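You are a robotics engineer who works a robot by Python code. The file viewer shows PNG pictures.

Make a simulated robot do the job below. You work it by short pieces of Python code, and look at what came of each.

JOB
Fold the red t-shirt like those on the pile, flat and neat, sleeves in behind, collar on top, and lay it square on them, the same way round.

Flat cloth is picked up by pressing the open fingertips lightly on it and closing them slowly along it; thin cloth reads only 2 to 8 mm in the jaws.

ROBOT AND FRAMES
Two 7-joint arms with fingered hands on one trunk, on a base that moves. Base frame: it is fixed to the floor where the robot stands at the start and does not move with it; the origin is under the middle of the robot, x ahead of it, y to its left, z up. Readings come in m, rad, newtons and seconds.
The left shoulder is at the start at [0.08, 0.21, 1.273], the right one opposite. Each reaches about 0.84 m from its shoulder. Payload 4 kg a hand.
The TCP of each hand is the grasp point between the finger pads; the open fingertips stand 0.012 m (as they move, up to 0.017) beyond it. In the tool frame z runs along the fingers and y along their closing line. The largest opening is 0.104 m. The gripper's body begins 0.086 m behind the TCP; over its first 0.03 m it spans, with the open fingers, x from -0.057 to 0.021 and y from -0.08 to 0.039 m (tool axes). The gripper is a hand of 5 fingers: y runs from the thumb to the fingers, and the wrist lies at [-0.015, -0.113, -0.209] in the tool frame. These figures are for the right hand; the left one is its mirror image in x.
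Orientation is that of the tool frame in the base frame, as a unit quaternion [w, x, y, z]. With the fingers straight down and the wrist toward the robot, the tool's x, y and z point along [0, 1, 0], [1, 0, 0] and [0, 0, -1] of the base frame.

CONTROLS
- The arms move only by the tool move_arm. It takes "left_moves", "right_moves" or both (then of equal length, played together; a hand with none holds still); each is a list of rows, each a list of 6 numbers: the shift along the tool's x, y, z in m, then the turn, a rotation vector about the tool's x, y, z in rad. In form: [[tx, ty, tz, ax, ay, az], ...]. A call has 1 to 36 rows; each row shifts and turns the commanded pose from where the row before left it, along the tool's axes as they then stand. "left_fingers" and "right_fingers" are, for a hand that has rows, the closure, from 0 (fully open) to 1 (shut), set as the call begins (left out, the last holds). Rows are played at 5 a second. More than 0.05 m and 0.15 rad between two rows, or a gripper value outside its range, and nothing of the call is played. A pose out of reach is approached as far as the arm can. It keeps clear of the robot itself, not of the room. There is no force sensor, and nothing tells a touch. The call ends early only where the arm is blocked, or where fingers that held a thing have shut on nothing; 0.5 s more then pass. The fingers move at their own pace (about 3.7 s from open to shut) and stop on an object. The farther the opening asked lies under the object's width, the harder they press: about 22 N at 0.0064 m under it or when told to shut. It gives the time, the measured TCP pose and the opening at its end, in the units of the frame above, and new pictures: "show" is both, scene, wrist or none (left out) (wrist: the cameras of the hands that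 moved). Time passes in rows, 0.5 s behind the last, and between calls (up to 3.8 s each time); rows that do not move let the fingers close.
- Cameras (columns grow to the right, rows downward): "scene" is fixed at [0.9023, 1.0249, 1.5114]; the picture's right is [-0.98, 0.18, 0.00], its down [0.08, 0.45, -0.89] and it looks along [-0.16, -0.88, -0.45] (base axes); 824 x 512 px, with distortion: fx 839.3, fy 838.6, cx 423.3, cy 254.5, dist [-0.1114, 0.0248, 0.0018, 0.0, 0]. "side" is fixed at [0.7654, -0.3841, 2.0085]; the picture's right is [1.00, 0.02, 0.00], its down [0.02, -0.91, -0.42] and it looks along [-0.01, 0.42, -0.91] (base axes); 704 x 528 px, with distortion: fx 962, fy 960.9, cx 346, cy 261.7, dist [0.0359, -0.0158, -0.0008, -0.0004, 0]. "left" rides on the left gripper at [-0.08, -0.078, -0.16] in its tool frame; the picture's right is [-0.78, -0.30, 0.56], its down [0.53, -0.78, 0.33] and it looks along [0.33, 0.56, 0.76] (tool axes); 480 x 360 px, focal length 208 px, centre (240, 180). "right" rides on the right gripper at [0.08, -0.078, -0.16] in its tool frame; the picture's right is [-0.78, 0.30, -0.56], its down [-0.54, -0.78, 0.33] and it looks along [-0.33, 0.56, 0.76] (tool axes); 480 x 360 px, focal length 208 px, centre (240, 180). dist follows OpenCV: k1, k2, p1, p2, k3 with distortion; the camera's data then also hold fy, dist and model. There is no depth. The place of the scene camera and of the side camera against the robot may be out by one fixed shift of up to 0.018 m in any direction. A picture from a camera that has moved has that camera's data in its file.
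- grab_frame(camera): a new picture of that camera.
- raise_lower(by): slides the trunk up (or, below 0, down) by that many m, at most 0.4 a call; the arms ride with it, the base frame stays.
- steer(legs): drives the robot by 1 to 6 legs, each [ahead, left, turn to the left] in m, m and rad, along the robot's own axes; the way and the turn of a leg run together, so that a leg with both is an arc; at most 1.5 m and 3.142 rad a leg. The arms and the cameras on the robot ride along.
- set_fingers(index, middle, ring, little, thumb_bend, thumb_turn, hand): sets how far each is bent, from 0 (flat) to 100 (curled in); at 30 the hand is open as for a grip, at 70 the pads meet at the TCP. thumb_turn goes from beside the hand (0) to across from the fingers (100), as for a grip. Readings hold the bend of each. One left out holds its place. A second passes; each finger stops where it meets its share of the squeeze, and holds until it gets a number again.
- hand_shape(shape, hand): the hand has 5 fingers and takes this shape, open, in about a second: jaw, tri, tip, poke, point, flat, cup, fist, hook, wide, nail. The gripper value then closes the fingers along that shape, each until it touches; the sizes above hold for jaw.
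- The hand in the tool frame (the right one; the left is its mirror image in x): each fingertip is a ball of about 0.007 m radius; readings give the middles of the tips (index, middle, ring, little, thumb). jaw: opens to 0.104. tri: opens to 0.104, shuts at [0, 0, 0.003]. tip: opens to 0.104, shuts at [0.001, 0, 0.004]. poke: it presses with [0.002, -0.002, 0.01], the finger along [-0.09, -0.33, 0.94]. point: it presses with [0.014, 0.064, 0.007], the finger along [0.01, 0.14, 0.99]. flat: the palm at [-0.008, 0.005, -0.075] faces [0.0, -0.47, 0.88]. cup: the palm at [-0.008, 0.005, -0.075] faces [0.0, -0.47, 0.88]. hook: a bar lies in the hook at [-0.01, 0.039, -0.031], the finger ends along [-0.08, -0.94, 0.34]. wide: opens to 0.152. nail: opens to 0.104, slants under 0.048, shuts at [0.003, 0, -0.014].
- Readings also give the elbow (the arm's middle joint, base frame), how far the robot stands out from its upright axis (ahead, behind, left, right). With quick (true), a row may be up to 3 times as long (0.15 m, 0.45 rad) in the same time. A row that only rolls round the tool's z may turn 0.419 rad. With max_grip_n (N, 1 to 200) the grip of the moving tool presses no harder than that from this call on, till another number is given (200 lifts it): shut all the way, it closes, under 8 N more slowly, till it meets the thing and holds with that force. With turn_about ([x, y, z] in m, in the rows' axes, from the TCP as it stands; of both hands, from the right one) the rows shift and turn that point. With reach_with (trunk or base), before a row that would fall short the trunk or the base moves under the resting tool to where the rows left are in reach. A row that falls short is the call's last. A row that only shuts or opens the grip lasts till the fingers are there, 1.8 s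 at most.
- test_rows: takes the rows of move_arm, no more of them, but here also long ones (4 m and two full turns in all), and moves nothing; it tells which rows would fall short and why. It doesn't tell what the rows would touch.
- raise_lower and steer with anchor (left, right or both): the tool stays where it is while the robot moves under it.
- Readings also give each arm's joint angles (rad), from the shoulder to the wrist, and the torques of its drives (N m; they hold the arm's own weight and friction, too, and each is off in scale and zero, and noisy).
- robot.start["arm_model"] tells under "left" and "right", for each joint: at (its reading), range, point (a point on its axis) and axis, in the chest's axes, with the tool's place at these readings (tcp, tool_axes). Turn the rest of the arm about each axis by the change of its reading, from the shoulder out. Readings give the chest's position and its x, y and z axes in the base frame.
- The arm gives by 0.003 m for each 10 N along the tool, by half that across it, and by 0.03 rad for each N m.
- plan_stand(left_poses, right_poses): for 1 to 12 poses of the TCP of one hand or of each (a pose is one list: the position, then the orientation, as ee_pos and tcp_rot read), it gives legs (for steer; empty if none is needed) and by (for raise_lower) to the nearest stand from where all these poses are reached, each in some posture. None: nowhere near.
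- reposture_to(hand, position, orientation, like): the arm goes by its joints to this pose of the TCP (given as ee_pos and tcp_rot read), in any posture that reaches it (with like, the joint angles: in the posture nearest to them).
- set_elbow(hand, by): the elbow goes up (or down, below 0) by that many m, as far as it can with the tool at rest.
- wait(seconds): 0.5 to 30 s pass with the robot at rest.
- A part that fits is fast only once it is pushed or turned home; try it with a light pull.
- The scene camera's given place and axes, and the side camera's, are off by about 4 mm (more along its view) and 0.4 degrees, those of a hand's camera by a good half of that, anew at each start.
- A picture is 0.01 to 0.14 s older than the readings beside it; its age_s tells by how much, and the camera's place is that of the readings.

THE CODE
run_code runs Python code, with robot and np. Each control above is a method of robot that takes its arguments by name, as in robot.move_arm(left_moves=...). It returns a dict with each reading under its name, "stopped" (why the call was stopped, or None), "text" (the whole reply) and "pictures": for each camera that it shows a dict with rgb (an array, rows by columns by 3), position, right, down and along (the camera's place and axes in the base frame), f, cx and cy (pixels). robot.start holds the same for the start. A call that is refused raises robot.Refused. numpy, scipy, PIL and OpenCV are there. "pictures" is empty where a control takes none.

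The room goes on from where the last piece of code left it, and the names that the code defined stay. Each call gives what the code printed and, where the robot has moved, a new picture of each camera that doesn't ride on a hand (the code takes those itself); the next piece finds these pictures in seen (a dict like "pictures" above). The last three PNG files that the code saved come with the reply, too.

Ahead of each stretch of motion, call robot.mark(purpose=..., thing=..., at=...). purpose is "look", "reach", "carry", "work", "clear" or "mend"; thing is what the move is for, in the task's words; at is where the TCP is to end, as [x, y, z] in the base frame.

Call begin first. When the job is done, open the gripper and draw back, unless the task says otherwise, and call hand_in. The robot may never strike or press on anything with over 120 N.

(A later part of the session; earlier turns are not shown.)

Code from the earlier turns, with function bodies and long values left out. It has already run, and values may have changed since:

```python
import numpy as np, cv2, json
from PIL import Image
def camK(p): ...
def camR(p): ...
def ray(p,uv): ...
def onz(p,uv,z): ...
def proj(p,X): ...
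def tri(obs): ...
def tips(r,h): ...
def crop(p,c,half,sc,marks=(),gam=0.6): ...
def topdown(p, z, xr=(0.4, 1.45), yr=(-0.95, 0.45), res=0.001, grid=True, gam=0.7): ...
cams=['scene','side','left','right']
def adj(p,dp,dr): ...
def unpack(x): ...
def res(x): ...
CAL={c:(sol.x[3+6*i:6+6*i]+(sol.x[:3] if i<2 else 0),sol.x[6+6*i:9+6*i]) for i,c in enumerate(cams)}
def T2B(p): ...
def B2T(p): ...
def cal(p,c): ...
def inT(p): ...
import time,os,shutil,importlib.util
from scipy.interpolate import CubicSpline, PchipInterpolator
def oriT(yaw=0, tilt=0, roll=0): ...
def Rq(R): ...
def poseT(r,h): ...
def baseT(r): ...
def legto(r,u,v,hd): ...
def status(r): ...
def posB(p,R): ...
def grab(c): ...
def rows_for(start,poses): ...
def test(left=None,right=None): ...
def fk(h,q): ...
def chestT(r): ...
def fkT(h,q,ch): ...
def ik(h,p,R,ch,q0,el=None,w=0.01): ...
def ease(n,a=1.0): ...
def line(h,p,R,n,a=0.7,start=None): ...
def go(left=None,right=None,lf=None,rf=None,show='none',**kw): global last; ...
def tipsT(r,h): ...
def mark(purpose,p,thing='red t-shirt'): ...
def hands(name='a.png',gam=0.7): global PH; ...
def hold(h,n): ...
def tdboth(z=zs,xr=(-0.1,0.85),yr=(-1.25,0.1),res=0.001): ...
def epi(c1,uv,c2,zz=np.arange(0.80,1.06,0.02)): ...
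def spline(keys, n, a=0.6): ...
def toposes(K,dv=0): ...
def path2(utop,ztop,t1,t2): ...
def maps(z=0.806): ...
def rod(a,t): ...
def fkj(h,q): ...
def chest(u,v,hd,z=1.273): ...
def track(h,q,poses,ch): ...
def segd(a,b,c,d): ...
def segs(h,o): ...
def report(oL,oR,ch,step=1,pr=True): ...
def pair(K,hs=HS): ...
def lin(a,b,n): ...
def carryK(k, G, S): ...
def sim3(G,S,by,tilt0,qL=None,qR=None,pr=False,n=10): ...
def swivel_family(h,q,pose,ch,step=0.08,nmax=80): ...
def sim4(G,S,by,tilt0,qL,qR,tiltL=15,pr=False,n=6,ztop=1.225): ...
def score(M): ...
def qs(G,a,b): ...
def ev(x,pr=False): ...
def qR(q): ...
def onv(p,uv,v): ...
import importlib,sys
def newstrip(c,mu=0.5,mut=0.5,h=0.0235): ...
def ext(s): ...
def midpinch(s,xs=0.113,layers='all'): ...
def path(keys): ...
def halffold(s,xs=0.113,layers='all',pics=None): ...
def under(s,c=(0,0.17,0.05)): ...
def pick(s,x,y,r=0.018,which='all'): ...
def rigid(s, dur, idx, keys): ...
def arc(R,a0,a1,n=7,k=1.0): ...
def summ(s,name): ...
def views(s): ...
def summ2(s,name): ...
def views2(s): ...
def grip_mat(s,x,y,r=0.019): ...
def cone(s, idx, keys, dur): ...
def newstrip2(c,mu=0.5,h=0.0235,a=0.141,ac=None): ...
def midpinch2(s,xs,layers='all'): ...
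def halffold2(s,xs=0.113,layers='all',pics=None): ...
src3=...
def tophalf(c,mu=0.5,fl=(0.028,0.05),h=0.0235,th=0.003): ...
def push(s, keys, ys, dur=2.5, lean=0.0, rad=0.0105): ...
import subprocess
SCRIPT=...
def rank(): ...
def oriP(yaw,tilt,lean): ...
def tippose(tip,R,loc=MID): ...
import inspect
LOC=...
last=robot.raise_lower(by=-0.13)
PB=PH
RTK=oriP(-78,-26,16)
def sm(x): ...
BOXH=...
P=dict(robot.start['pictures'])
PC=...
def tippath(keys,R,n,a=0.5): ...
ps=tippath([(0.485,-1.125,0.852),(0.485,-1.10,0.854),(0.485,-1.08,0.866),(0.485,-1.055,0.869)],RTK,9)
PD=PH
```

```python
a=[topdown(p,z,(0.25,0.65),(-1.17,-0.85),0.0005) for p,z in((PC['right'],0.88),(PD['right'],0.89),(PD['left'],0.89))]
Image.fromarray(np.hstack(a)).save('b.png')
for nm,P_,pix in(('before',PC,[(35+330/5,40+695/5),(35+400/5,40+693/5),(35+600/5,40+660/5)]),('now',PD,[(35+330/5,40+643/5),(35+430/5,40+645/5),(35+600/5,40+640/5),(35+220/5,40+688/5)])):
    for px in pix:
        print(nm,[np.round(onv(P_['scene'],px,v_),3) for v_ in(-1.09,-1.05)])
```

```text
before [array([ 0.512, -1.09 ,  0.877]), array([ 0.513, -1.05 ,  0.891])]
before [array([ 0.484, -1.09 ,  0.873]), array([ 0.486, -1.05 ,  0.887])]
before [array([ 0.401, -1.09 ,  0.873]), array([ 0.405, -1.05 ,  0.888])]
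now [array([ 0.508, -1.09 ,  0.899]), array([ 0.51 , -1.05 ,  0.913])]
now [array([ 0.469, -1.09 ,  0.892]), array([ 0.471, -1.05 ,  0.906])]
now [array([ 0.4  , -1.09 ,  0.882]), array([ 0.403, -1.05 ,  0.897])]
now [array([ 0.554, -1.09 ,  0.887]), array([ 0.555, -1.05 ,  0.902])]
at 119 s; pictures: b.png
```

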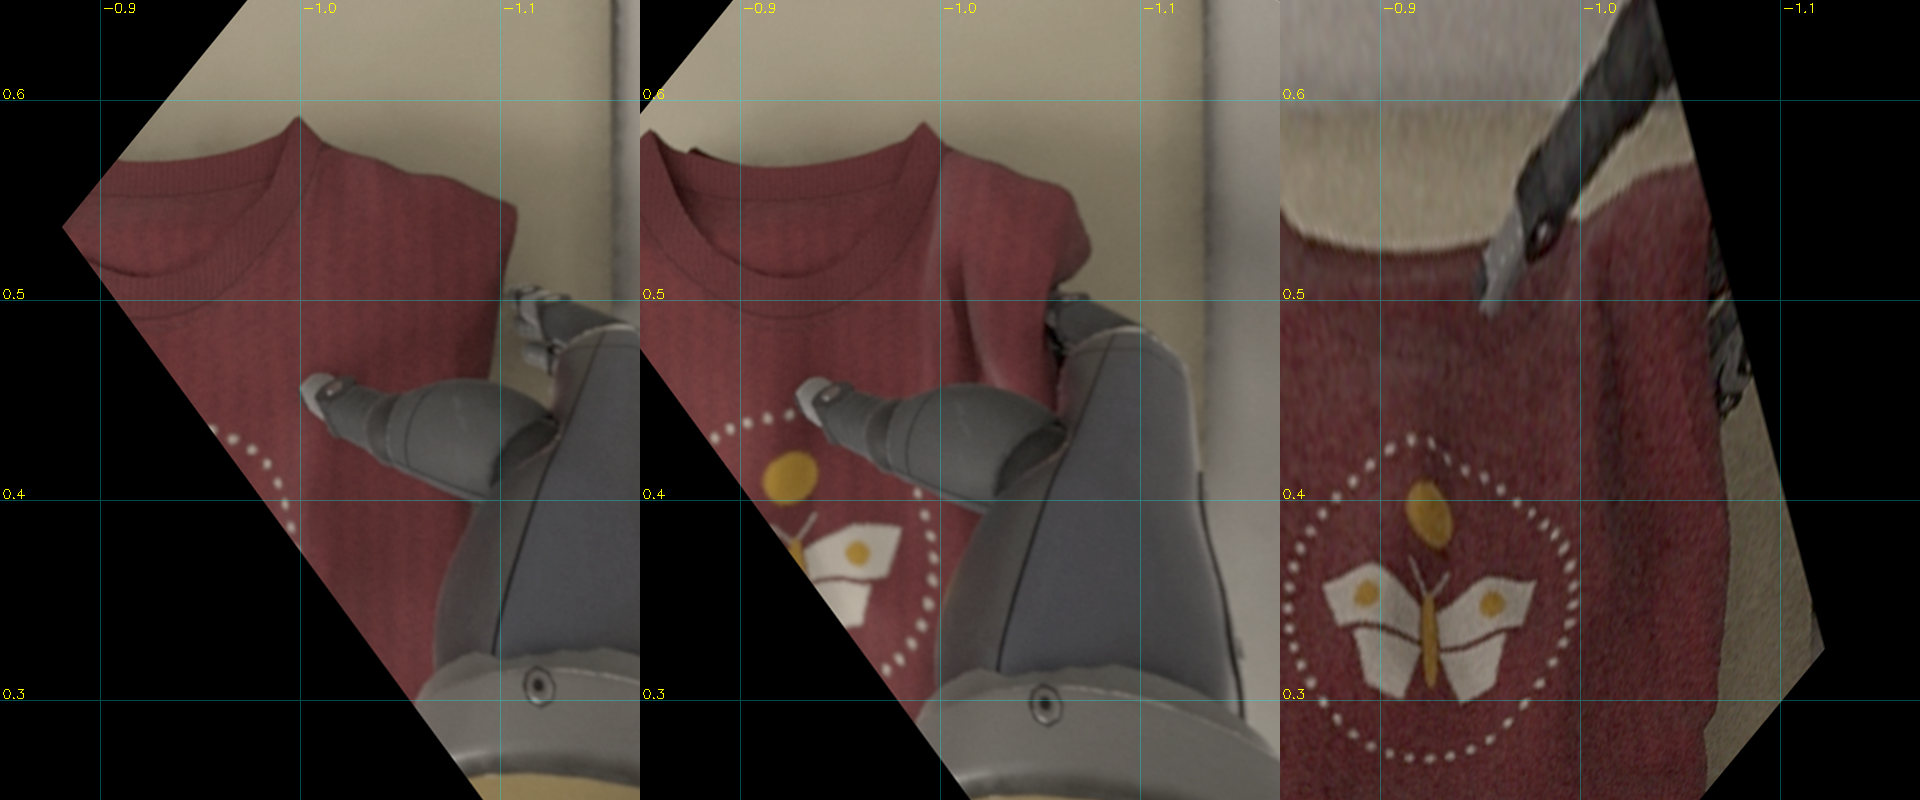

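```python
print(SCRIPT); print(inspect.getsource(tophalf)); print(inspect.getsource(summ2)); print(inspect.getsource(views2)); print(src3[:6000]); print(os.getcwd(), os.listdir('.'), os.cpu_count())
```

```text
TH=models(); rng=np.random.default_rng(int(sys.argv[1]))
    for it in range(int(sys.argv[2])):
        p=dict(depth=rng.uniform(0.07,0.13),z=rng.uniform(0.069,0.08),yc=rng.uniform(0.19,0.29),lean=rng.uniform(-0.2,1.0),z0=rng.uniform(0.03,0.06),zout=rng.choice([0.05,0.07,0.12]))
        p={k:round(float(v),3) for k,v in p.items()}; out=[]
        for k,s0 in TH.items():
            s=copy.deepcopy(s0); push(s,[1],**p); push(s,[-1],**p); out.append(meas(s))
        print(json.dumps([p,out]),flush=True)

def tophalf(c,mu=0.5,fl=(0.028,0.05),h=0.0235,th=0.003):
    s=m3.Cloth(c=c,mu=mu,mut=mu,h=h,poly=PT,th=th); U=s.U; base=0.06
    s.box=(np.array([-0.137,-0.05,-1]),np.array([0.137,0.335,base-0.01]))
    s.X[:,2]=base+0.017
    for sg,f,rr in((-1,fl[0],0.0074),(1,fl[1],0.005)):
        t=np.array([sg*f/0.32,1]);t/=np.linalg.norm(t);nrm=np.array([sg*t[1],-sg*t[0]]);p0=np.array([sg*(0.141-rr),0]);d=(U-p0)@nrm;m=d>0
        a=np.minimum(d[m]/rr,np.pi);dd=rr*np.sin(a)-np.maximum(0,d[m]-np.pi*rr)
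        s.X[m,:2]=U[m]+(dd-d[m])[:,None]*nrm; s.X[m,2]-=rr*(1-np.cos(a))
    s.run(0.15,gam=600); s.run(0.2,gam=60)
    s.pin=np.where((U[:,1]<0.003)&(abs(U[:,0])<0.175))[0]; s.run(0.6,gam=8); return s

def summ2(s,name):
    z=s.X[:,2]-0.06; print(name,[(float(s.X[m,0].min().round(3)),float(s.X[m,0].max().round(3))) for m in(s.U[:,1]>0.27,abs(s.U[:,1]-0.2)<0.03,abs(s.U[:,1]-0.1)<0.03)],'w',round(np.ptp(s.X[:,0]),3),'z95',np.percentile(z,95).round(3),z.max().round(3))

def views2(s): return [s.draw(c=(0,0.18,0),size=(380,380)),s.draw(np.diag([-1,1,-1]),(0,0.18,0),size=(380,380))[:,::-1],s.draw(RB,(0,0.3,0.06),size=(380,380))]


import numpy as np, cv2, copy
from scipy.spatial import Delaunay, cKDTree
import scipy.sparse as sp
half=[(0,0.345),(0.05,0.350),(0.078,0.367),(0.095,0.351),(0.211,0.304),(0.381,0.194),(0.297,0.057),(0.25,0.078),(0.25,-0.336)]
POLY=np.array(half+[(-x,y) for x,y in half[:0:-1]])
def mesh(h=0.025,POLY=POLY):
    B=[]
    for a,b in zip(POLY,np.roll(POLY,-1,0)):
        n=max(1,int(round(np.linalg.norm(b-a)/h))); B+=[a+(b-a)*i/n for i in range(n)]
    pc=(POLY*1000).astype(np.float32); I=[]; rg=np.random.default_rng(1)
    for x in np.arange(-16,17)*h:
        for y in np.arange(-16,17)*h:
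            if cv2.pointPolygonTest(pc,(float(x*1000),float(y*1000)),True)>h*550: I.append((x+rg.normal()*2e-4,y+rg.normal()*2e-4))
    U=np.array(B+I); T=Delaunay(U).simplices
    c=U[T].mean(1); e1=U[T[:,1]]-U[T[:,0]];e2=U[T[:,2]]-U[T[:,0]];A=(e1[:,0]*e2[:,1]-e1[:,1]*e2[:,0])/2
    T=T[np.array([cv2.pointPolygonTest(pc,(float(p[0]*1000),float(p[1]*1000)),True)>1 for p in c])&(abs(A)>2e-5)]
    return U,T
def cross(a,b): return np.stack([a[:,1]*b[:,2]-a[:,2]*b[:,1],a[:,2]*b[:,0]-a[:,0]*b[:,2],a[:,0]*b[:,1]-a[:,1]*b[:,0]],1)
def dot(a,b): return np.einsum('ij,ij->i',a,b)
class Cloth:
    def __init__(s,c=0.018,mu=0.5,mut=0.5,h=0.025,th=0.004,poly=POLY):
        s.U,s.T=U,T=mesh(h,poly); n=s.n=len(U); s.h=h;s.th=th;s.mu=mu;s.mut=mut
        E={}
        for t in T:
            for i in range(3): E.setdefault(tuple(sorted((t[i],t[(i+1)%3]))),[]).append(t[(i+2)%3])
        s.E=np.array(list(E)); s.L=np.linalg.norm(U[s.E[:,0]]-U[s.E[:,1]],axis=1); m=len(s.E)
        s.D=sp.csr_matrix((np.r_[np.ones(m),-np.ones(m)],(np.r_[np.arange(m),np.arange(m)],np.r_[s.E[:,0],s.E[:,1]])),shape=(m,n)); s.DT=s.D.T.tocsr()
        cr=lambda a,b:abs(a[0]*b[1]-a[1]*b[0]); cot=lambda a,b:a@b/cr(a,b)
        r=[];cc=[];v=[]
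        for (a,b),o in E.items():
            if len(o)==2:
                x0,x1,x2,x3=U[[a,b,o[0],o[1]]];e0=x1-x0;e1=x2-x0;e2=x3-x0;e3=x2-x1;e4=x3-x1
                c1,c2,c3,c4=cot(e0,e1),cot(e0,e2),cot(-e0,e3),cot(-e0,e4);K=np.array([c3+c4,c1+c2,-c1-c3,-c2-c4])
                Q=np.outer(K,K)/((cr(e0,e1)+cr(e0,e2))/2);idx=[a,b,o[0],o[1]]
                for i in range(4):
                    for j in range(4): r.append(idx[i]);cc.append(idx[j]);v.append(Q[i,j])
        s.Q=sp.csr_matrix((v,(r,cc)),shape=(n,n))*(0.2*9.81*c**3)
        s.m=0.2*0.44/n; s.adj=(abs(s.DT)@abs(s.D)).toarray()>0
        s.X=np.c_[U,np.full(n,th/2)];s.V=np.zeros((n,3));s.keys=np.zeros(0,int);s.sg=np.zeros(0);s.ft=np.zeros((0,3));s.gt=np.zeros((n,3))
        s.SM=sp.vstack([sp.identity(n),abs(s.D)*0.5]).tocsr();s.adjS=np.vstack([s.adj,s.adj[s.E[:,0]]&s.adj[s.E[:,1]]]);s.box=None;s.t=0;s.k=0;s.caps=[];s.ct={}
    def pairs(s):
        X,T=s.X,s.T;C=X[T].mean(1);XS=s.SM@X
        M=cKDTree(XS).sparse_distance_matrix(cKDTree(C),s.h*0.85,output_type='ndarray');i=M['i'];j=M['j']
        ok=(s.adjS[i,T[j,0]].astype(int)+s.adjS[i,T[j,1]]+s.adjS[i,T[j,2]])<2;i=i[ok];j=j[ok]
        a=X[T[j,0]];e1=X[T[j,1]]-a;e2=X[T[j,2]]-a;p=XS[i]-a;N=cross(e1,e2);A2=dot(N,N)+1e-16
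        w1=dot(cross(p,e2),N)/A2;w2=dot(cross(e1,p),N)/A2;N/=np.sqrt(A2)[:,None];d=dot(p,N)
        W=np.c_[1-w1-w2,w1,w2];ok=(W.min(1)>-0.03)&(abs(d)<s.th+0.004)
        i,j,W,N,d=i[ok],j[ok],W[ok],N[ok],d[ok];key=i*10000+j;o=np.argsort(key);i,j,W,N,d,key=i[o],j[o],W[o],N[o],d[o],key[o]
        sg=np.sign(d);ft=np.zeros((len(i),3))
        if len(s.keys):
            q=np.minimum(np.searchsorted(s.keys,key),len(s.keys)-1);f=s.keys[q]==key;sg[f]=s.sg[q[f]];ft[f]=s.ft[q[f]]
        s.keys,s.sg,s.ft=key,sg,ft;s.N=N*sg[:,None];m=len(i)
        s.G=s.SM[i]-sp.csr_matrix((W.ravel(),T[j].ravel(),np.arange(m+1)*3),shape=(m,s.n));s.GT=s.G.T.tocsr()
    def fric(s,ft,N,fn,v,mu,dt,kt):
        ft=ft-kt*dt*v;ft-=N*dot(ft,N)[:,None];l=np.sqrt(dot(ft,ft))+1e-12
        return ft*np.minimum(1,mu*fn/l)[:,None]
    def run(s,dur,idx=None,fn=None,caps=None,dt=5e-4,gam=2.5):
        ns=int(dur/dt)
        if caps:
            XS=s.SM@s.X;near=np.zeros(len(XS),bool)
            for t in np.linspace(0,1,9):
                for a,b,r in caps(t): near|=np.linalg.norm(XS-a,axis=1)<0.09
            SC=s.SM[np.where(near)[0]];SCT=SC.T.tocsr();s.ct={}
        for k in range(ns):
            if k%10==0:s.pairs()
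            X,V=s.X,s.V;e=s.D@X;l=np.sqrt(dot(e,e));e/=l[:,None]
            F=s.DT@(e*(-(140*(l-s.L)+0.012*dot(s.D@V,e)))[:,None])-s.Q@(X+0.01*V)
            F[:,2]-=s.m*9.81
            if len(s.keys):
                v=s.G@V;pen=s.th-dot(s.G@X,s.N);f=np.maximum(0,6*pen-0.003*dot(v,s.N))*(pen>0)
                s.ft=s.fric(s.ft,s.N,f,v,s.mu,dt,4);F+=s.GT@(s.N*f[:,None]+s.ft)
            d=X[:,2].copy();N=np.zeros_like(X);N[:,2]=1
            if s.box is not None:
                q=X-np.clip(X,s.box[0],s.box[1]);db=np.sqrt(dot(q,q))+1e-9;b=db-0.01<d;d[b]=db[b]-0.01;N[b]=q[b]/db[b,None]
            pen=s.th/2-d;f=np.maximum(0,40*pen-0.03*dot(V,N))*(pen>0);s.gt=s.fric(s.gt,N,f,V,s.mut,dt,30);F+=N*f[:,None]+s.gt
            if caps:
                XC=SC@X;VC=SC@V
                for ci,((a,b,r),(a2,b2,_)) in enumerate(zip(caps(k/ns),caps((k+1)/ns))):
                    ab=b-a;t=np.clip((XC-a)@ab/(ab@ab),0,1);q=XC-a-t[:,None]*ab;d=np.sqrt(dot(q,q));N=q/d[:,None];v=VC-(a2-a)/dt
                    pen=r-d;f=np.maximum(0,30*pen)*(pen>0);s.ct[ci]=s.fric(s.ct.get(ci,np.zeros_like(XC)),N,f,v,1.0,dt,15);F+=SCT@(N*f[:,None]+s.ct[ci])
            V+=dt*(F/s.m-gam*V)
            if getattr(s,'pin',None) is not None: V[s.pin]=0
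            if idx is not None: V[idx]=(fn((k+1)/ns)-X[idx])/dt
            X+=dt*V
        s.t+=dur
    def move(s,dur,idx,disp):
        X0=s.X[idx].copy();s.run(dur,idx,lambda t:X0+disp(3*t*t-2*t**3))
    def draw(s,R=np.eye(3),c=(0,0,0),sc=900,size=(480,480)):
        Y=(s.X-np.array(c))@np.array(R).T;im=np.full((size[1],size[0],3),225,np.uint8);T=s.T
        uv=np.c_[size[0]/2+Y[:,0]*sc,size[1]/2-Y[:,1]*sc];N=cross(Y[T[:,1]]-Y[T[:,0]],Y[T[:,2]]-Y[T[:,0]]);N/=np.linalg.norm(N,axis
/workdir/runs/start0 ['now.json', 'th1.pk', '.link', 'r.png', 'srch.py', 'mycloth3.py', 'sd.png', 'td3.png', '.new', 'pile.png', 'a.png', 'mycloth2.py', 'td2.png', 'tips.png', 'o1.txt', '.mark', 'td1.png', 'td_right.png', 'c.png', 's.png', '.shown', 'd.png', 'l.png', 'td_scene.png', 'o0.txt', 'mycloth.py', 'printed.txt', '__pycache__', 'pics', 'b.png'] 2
at 119 s; pictures: none, as the robot has not moved
```

```python
open('s2.py','w').write('''
import sys,copy,json,pickle,numpy as np
from srch import *
def mv(s,keys,dur,sg=1):
    f=path(keys)
    def caps(t):
        x,z,lean,yc=f(t); return [(np.array([sg*(x+dx),yc+dy,z+dz]),np.array([sg*(x+dx+0.06*np.sin(lean)),yc+dy,z+dz+0.06*np.cos(lean)]),0.0105) for dx,dy,dz in((-0.002,0.016,0.005),(0,0,0),(0.007,-0.017,0))]
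    s.run(dur,caps=caps)
def me(s):
    m=(s.U[:,1]>0.06); r=s.U[:,0]>0
    return [round(float(v),3) for v in (s.X[:,0].min(),s.X[:,0].max(),s.X[m&r,2].max()-0.06)]
if __name__=='__main__':
  out={}
  for c,h,mu in eval(sys.argv[1]):
    s=tophalf(c,mu=mu,h=h); r0=me(s); L=0.45; y=0.249
    mv(s,[(0.199,0.052,L,y),(0.174,0.054,L,y),(0.154,0.066,L,y),(0.126,0.071,L,y)],1.0); mv(s,[(0.126,0.071,L,y),(0.1259,0.071,L,y)],0.2)
    print(c,h,mu,'start',r0,'held',me(s),flush=True); out[c,h,mu]=copy.deepcopy(s)
    for name,ks in dict(now=[],d105=[(0.105,0.072,L,y)],d09=[(0.09,0.072,L,y)],d07=[(0.07,0.072,L,y)],d09lean=[(0.09,0.072,0.9,y)]).items():
        q=copy.deepcopy(s); K=[(0.126,0.071,L,y)]+ks
        if ks: mv(q,K,0.5)
        hd=me(q); l=K[-1][2]
        mv(q,[K[-1],(0.152,0.069,l,y),(0.2,0.052,l,y)],0.7); q.run(0.5,gam=6); print('   ',name,hd,'->',me(q),flush=True); out[c,h,mu,name]=q
  pickle.dump(out,open(sys.argv[2],'wb'))
''')
procs=[subprocess.Popen([sys.executable,'s2.py',a,f'p{i}.pk'],stdout=open(f'q{i}.txt','w'),stderr=subprocess.STDOUT,env=dict(os.environ,OMP_NUM_THREADS='1',OPENBLAS_NUM_THREADS='1')) for i,a in enumerate(('[(0.014,0.0235,0.5),(0.02,0.0235,0.5),(0.017,0.028,0.8)]','[(0.017,0.028,0.5),(0.026,0.028,0.5),(0.02,0.0235,0.3)]'))]
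t0=time.time()
while time.time()-t0<100 and any(p_.poll() is None for p_ in procs): time.sleep(2)
print(open('q0.txt').read(),open('q1.txt').read())
```

```text
0.014 0.0235 0.5 start [-0.164, 0.185, 0.023] held [-0.165, 0.161, 0.035]
    now [-0.165, 0.161, 0.035] -> [-0.165, 0.176, 0.025]
    d105 [-0.165, 0.149, 0.035] -> [-0.162, 0.169, 0.023]
    d09 [-0.166, 0.139, 0.036] -> [-0.163, 0.171, 0.024]
    d07 [-0.167, 0.135, 0.036] -> [-0.162, 0.169, 0.024]
    d09lean [-0.166, 0.138, 0.036] -> [-0.163, 0.17, 0.024]
0.02 0.0235 0.5 start [-0.164, 0.179, 0.023] held [-0.166, 0.16, 0.035]
    now [-0.166, 0.16, 0.035] -> [-0.166, 0.176, 0.025]
    d105 [-0.166, 0.155, 0.033] -> [-0.162, 0.171, 0.023]
    d09 [-0.167, 0.136, 0.037] -> [-0.162, 0.169, 0.023]
    d07 [-0.166, 0.135, 0.037] -> [-0.162, 0.169, 0.023]
    d09lean [-0.168, 0.138, 0.035] -> [-0.164, 0.171, 0.024]
0.017 0.028 0.8 start [-0.166, 0.18, 0.027] held [-0.166, 0.145, 0.036]
    now [-0.166, 0.145, 0.036] -> [-0.166, 0.179, 0.027]
    d105 [-0.166, 0.134, 0.036] -> [-0.166, 0.179, 0.027]
    d09 [-0.166, 0.134, 0.038] -> [-0.166, 0.179, 0.027]
    d07 [-0.166, 0.134, 0.039] -> [-0.166, 0.182, 0.027]
    d09lean [-0.166, 0.134, 0.039] -> [-0.166, 0.179, 0.028]
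 0.017 0.028 0.5 start [-0.166, 0.18, 0.027] held [-0.166, 0.148, 0.029]
    now [-0.166, 0.148, 0.029] -> [-0.166, 0.18, 0.026]
    d105 [-0.166, 0.141, 0.042] -> [-0.167, 0.187, 0.024]
    d09 [-0.166, 0.135, 0.037] -> [-0.167, 0.187, 0.022]
    d07 [-0.166, 0.134, 0.046] -> [-0.167, 0.187, 0.023]
    d09lean [-0.166, 0.137, 0.042] -> [-0.167, 0.192, 0.026]
0.026 0.028 0.5 start [-0.167, 0.181, 0.027] held [-0.167, 0.148, 0.033]
    now [-0.167, 0.148, 0.033] -> [-0.167, 0.179, 0.028]
    d105 [-0.167, 0.137, 0.037] -> [-0.167, 0.187, 0.027]
    d09 [-0.167, 0.135, 0.041] -> [-0.167, 0.191, 0.025]
    d07 [-0.167, 0.135, 0.042] -> [-0.167, 0.19, 0.025]
    d09lean [-0.167, 0.135, 0.039] -> [-0.167, 0.183, 0.027]
0.02 0.0235 0.3 start [-0.165, 0.177, 0.023] held [-0.167, 0.152, 0.033]
    now [-0.167, 0.152, 0.033] -> [-0.167, 0.171, 0.024]
    d105 [-0.167, 0.142, 0.034] -> [-0.166, 0.164, 0.024]
    d09 [-0.168, 0.136, 0.037] -> [-0.166, 0.163, 0.024]
    d07 [-0.171, 0.135, 0.039] -> [-0.167, 0.163, 0.024]
    d09lean [-0.166, 0.136, 0.037] -> [-0.164, 0.142, 0.028]
at 119 s; pictures: none, as the robot has not moved
```

```python
n=7; ss=np.minimum(ease(n,0.5),1)
ps=[tippose((0.485,-1.055+0.033*s,0.869+0.001*s),oriP(-78,-26-12*s,16)) for s in ss]
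print(test(right=ps)['text'])
for p,R in ps[-1:]:
    print((p+LOC@R.T).round(3),(p+BOXH@R.T).min(0).round(3))
mark('mend',ps[-1][0])
go(right=ps)
print(tipsT(last,'right').round(3))
hands(); PE=PH
Image.fromarray(crop(PH['scene'],(165,170),130,5)).save('c.png')
```

```text
every row is in reach
right fingertips at the last pose, as now bent (base frame): [[1.245, -0.593, 0.876], [1.231, -0.599, 0.87], [1.216, -0.609, 0.869], [1.204, -0.626, 0.881], [1.18, -0.518, 0.94]]
[[ 0.501 -1.018  0.876]
 [ 0.485 -1.021  0.87 ]
 [ 0.469 -1.028  0.868]
 [ 0.453 -1.04   0.881]
 [ 0.457 -0.928  0.94 ]
 [ 0.405 -1.018  1.132]
 [ 0.511 -0.995  1.1  ]] [ 0.4   -1.088  0.854]
t 123.5 stopped None base [-0.158 -0.742 -0.048] chest z 1.3109
  left [ 0.1988 -0.8116  0.9704] z [ 0.071 -0.    -0.997] y [ 0.997 -0.002  0.071] gap 0.0978 elbow [ 0.207 -0.53   1.192] q [-0.01, 1.145, -1.819, 1.861, 0.429, -1.768, 1.958]
  right [ 0.4759 -0.9741  0.9088] z [ 0.093  0.605 -0.791] y [ 0.331 -0.768 -0.548] gap 0.0945 elbow [ 0.107 -0.984  1.085] q [0.108, 0.785, -0.061, 0.887, 0.093, -1.393, 1.246]
  err left [ 0.1 -0.1 -0.5] [0. 0. 0.] tq [-0.01, 6.52, 3.13, 2.31, -0.93, -0.25, 0.06]
  err right [-0.2  1.7  0.2] [ 0.002 -0.001  0.004] tq [-0.51, 12.55, 0.07, 4.68, 0.27, 0.43, -0.11]
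[[ 0.498 -1.007  0.88 ]
 [ 0.486 -1.019  0.87 ]
 [ 0.47  -1.025  0.869]
 [ 0.452 -1.039  0.881]
 [ 0.456 -0.929  0.94 ]]
at 124 s; pictures: scene, side, a.png, c.png
```

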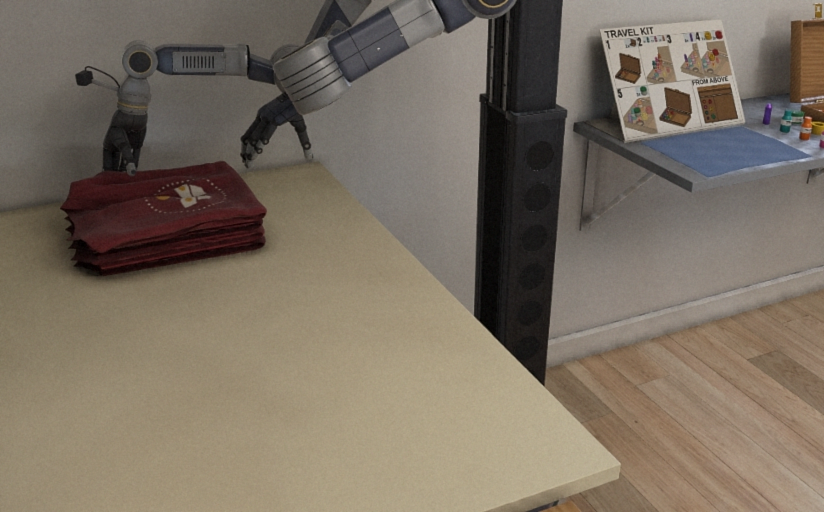

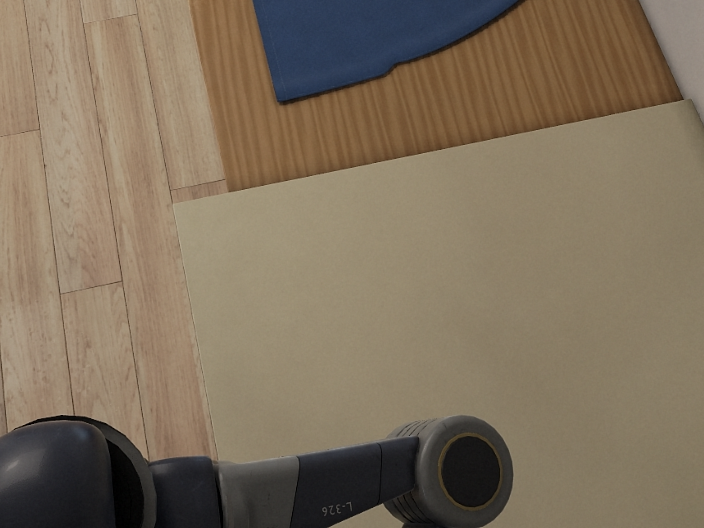

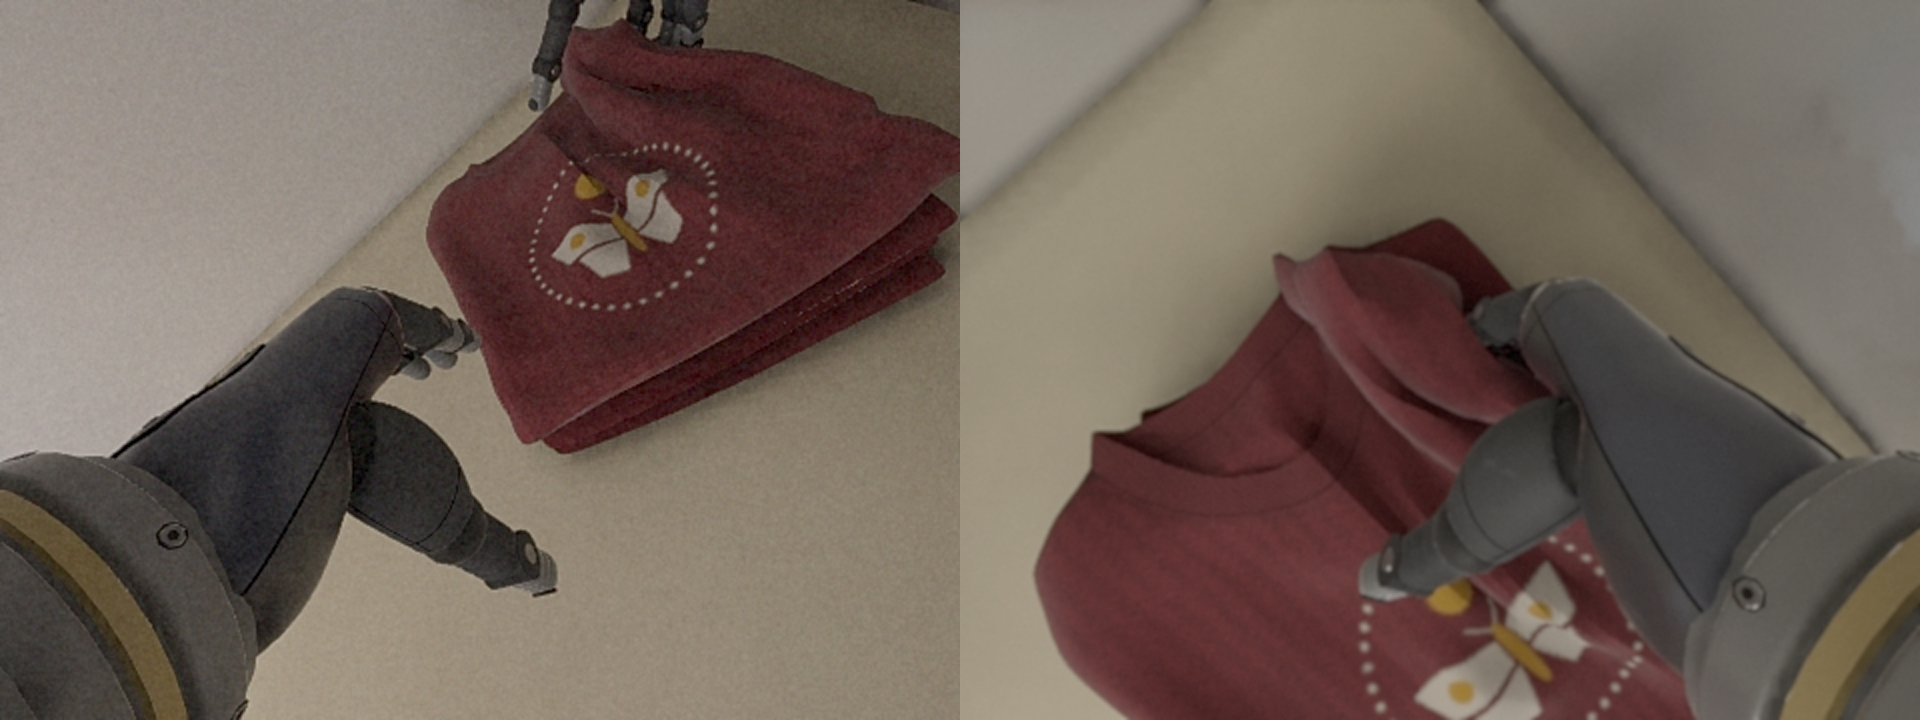

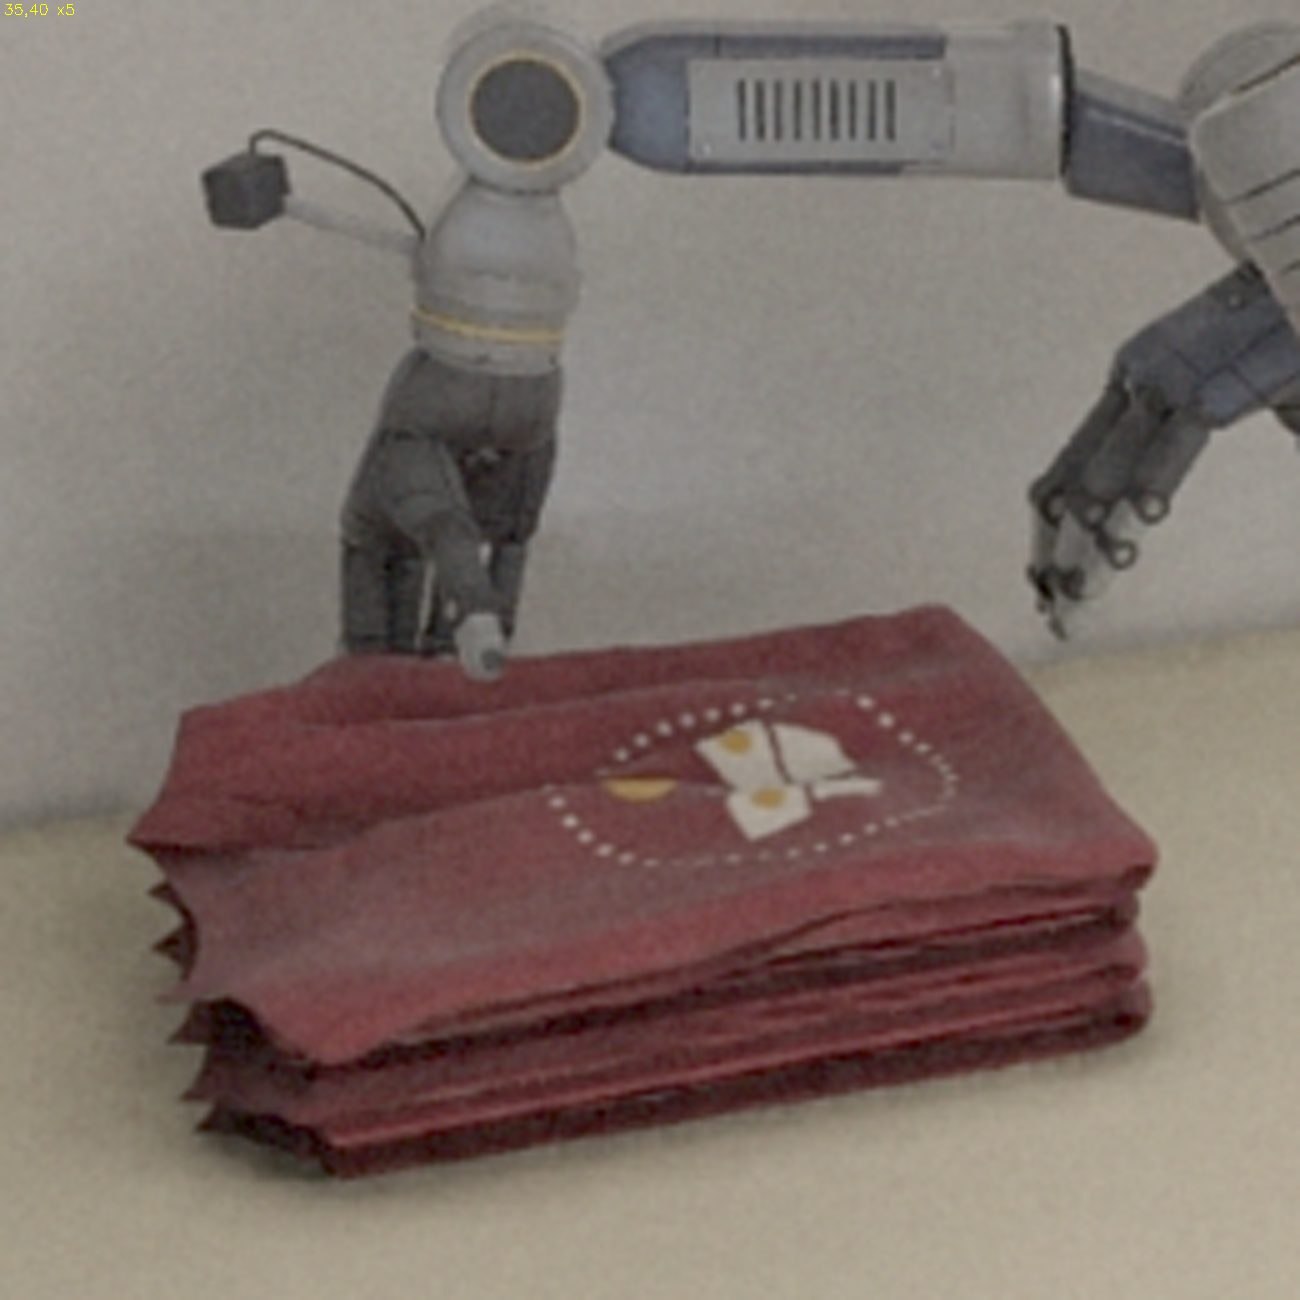

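```python
n=10; ss=np.minimum(ease(n,0.5),1)
ps=[tippose((0.485,-1.022-0.093*s,0.870-0.008*max(0,(s-0.65)/0.35)),oriP(-78,-38+12*s,16)) for s in ss]
print(test(right=ps)['text'])
print(min((p+BOXH@R.T)[:,1].min() for p,R in ps))
mark('mend',ps[-1][0])
go(right=ps)
print(tipsT(last,'right').round(3))
hands(); PG=PH
Image.fromarray(crop(PH['scene'],(165,170),130,5)).save('c.png')
```

```text
every row is in reach
right fingertips at the last pose, as now bent (base frame): [[1.265, -0.674, 0.869], [1.255, -0.689, 0.862], [1.241, -0.698, 0.861], [1.225, -0.712, 0.875], [1.203, -0.595, 0.912]]
-1.1591944343718008
t 128.5 stopped None base [-0.158 -0.742 -0.048] chest z 1.3109
  left [ 0.199  -0.8118  0.9703] z [ 0.071 -0.    -0.997] y [ 0.997 -0.002  0.071] gap 0.0978 elbow [ 0.207 -0.53   1.192] q [-0.01, 1.145, -1.819, 1.861, 0.429, -1.768, 1.958]
  right [ 0.4775 -1.0599  0.8901] z [ 0.162  0.433 -0.887] y [ 0.304 -0.877 -0.373] gap 0.095 elbow [ 0.098 -1.003  1.081] q [0.204, 0.763, -0.103, 0.86, -0.059, -1.274, 1.229]
  err left [ 0.2 -0.3 -0.6] [0. 0. 0.] tq [0.2, 6.62, 3.03, 2.47, -0.91, -0.26, 0.04]
  err right [ 0.   1.8 -0.3] [ 0.004 -0.003  0.003] tq [-0.2, 12.75, 0.19, 5.77, -0.16, 0.49, -0.16]
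[[ 0.501 -1.11   0.868]
 [ 0.486 -1.112  0.861]
 [ 0.47  -1.118  0.86 ]
 [ 0.451 -1.127  0.874]
 [ 0.46  -1.008  0.911]]
at 129 s; pictures: scene, side, a.png, c.png
```

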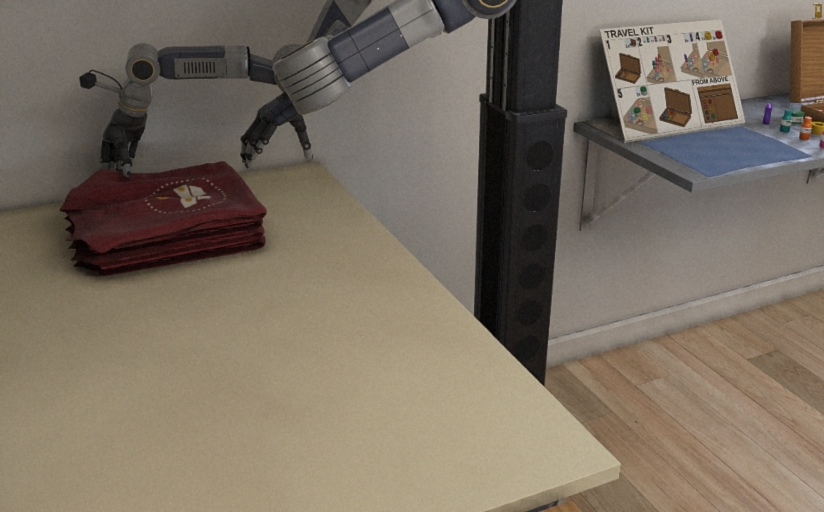

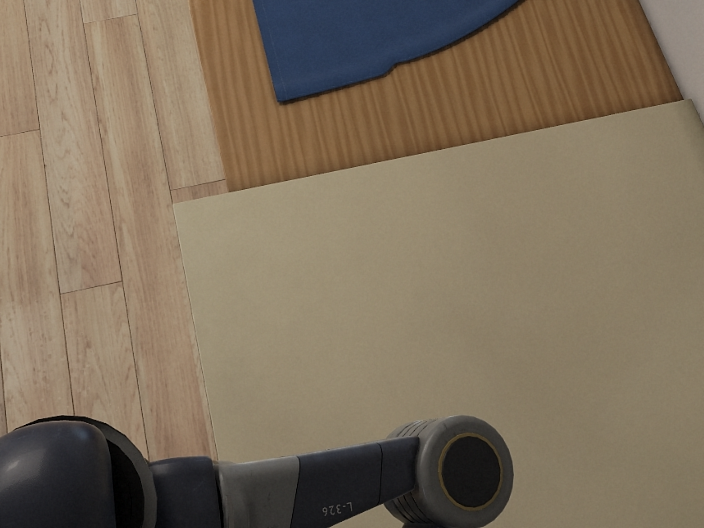

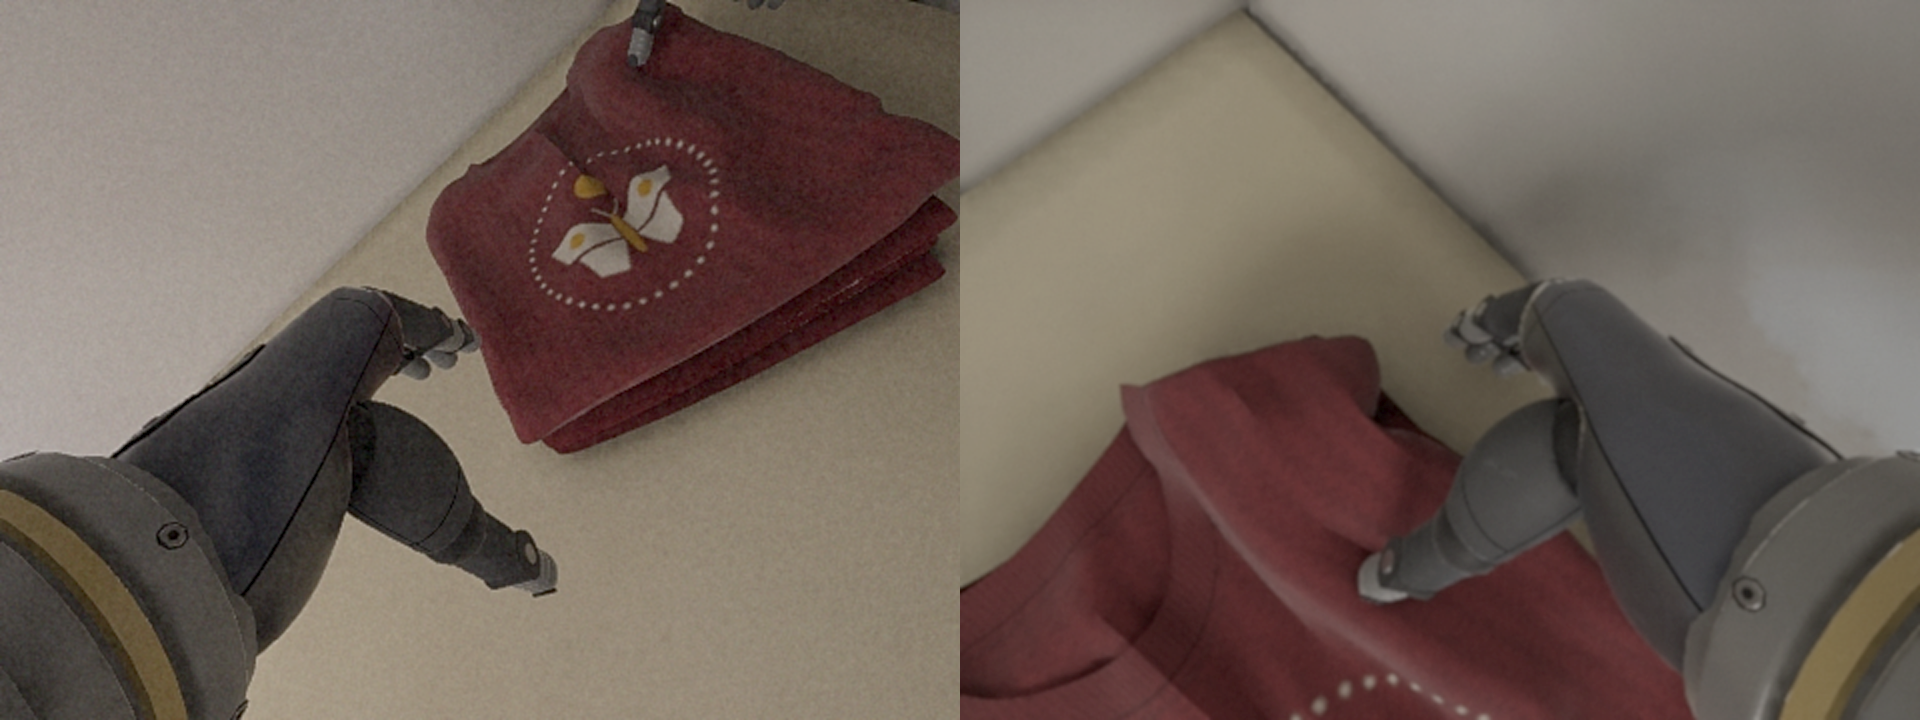

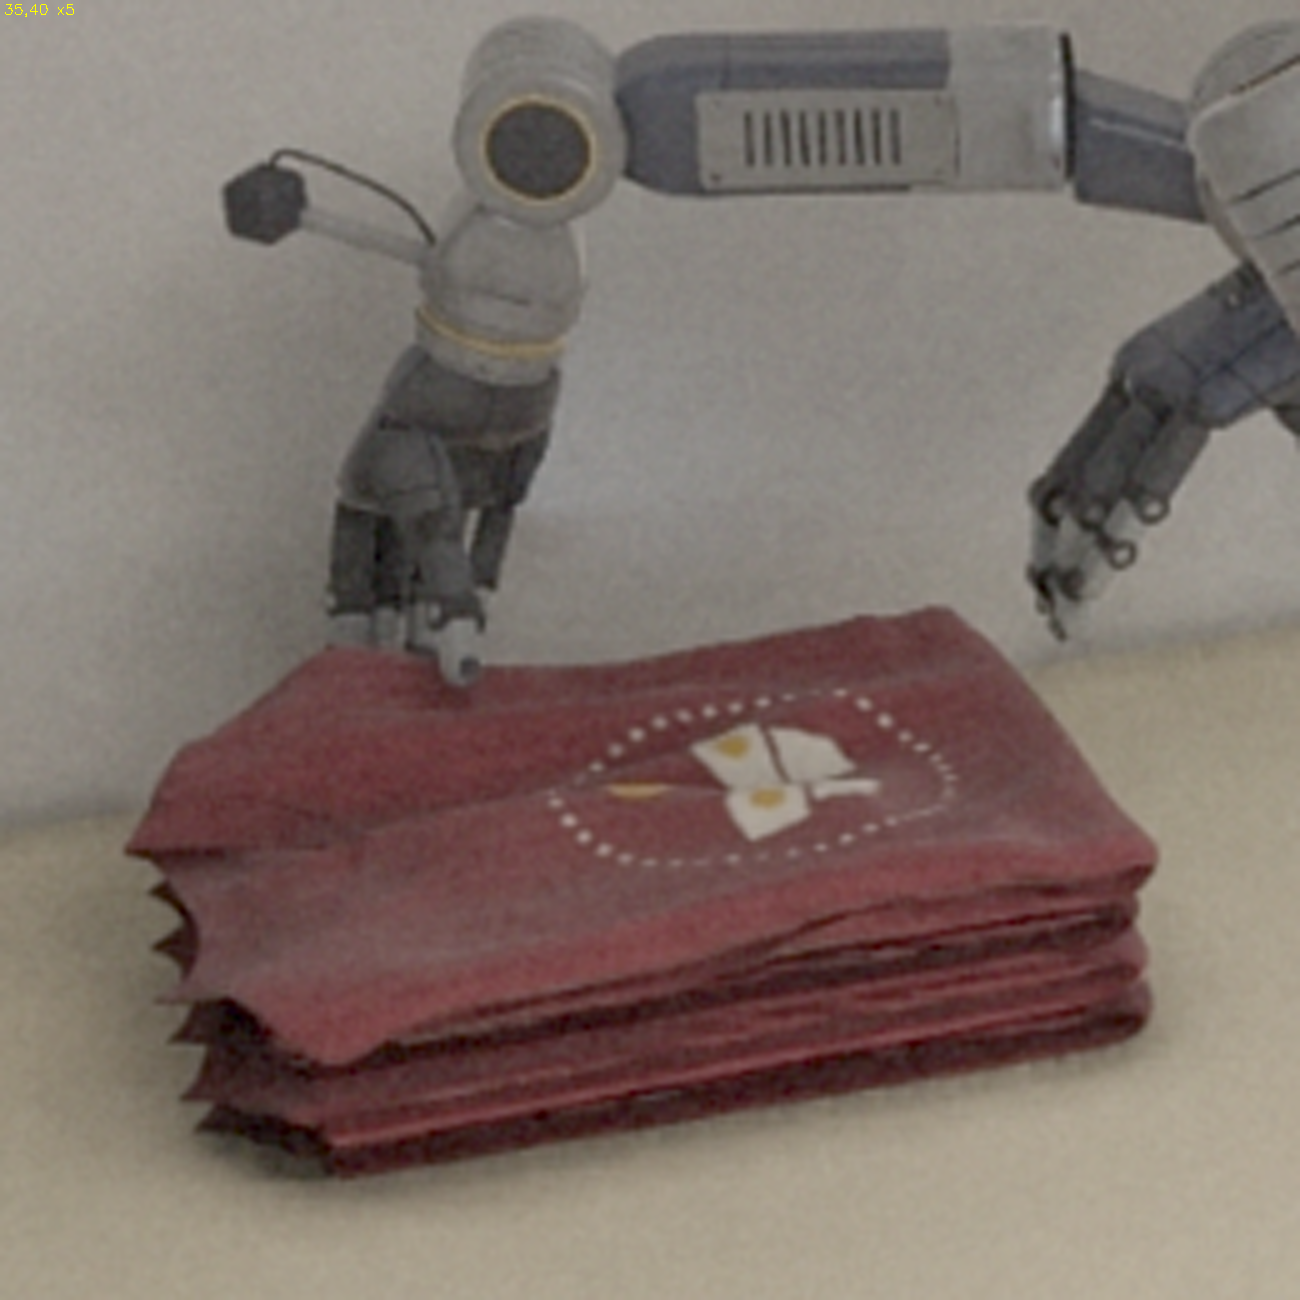

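```python
a=[topdown(p,z,(0.25,0.65),(-1.17,-0.85),0.0005) for p,z in((PC['right'],0.88),(PG['right'],0.89),(PG['left'],0.89))]
Image.fromarray(np.hstack(a)).save('b.png')
for px in [(35+330/5,40+648/5),(35+400/5,40+653/5),(35+600/5,40+663/5),(35+180/5,40+750/5),(35+800/5,40+632/5)]:
    print([np.round(onv(PG['scene'],px,v_),3) for v_ in(-1.07,-1.04,-1.0)])
# collar's right tip and sun
print(tri([(PG['scene'],(35+127/5-.5,40+852/5-.5)),(PG['right'],((1121-960)/2-.25,384/2-.25))]))
print(tri([(PC['scene'],(35+123/5-.5,40+850/5-.5)),(PC['right'],((1121-960)/2-.25,375/2-.25))]))
Image.fromarray(np.hstack([crop(PG['left'],(330,90),110,4),crop(PG['right'],(170,250),110,4)])).save('d.png')
```

```text
[array([ 0.509, -1.07 ,  0.904]), array([ 0.51 , -1.04 ,  0.915]), array([ 0.512, -1.   ,  0.929])]
[array([ 0.482, -1.07 ,  0.897]), array([ 0.484, -1.04 ,  0.908]), array([ 0.486, -1.   ,  0.922])]
[array([ 0.403, -1.07 ,  0.879]), array([ 0.406, -1.04 ,  0.89 ]), array([ 0.41 , -1.   ,  0.905])]
[array([ 0.574, -1.07 ,  0.871]), array([ 0.574, -1.04 ,  0.882]), array([ 0.574, -1.   ,  0.897])]
[array([ 0.319, -1.07 ,  0.879]), array([ 0.323, -1.04 ,  0.89 ]), array([ 0.329, -1.   ,  0.905])]
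(array([ 0.60023803, -0.97993003,  0.86694921]), [array([0.6, 0.1]), array([-0.9, -0.9])])
(array([ 0.60167203, -0.99409558,  0.86234181]), [array([0.7, 0.2]), array([-1.1, -1.1])])
at 129 s; pictures: b.png, d.png
```

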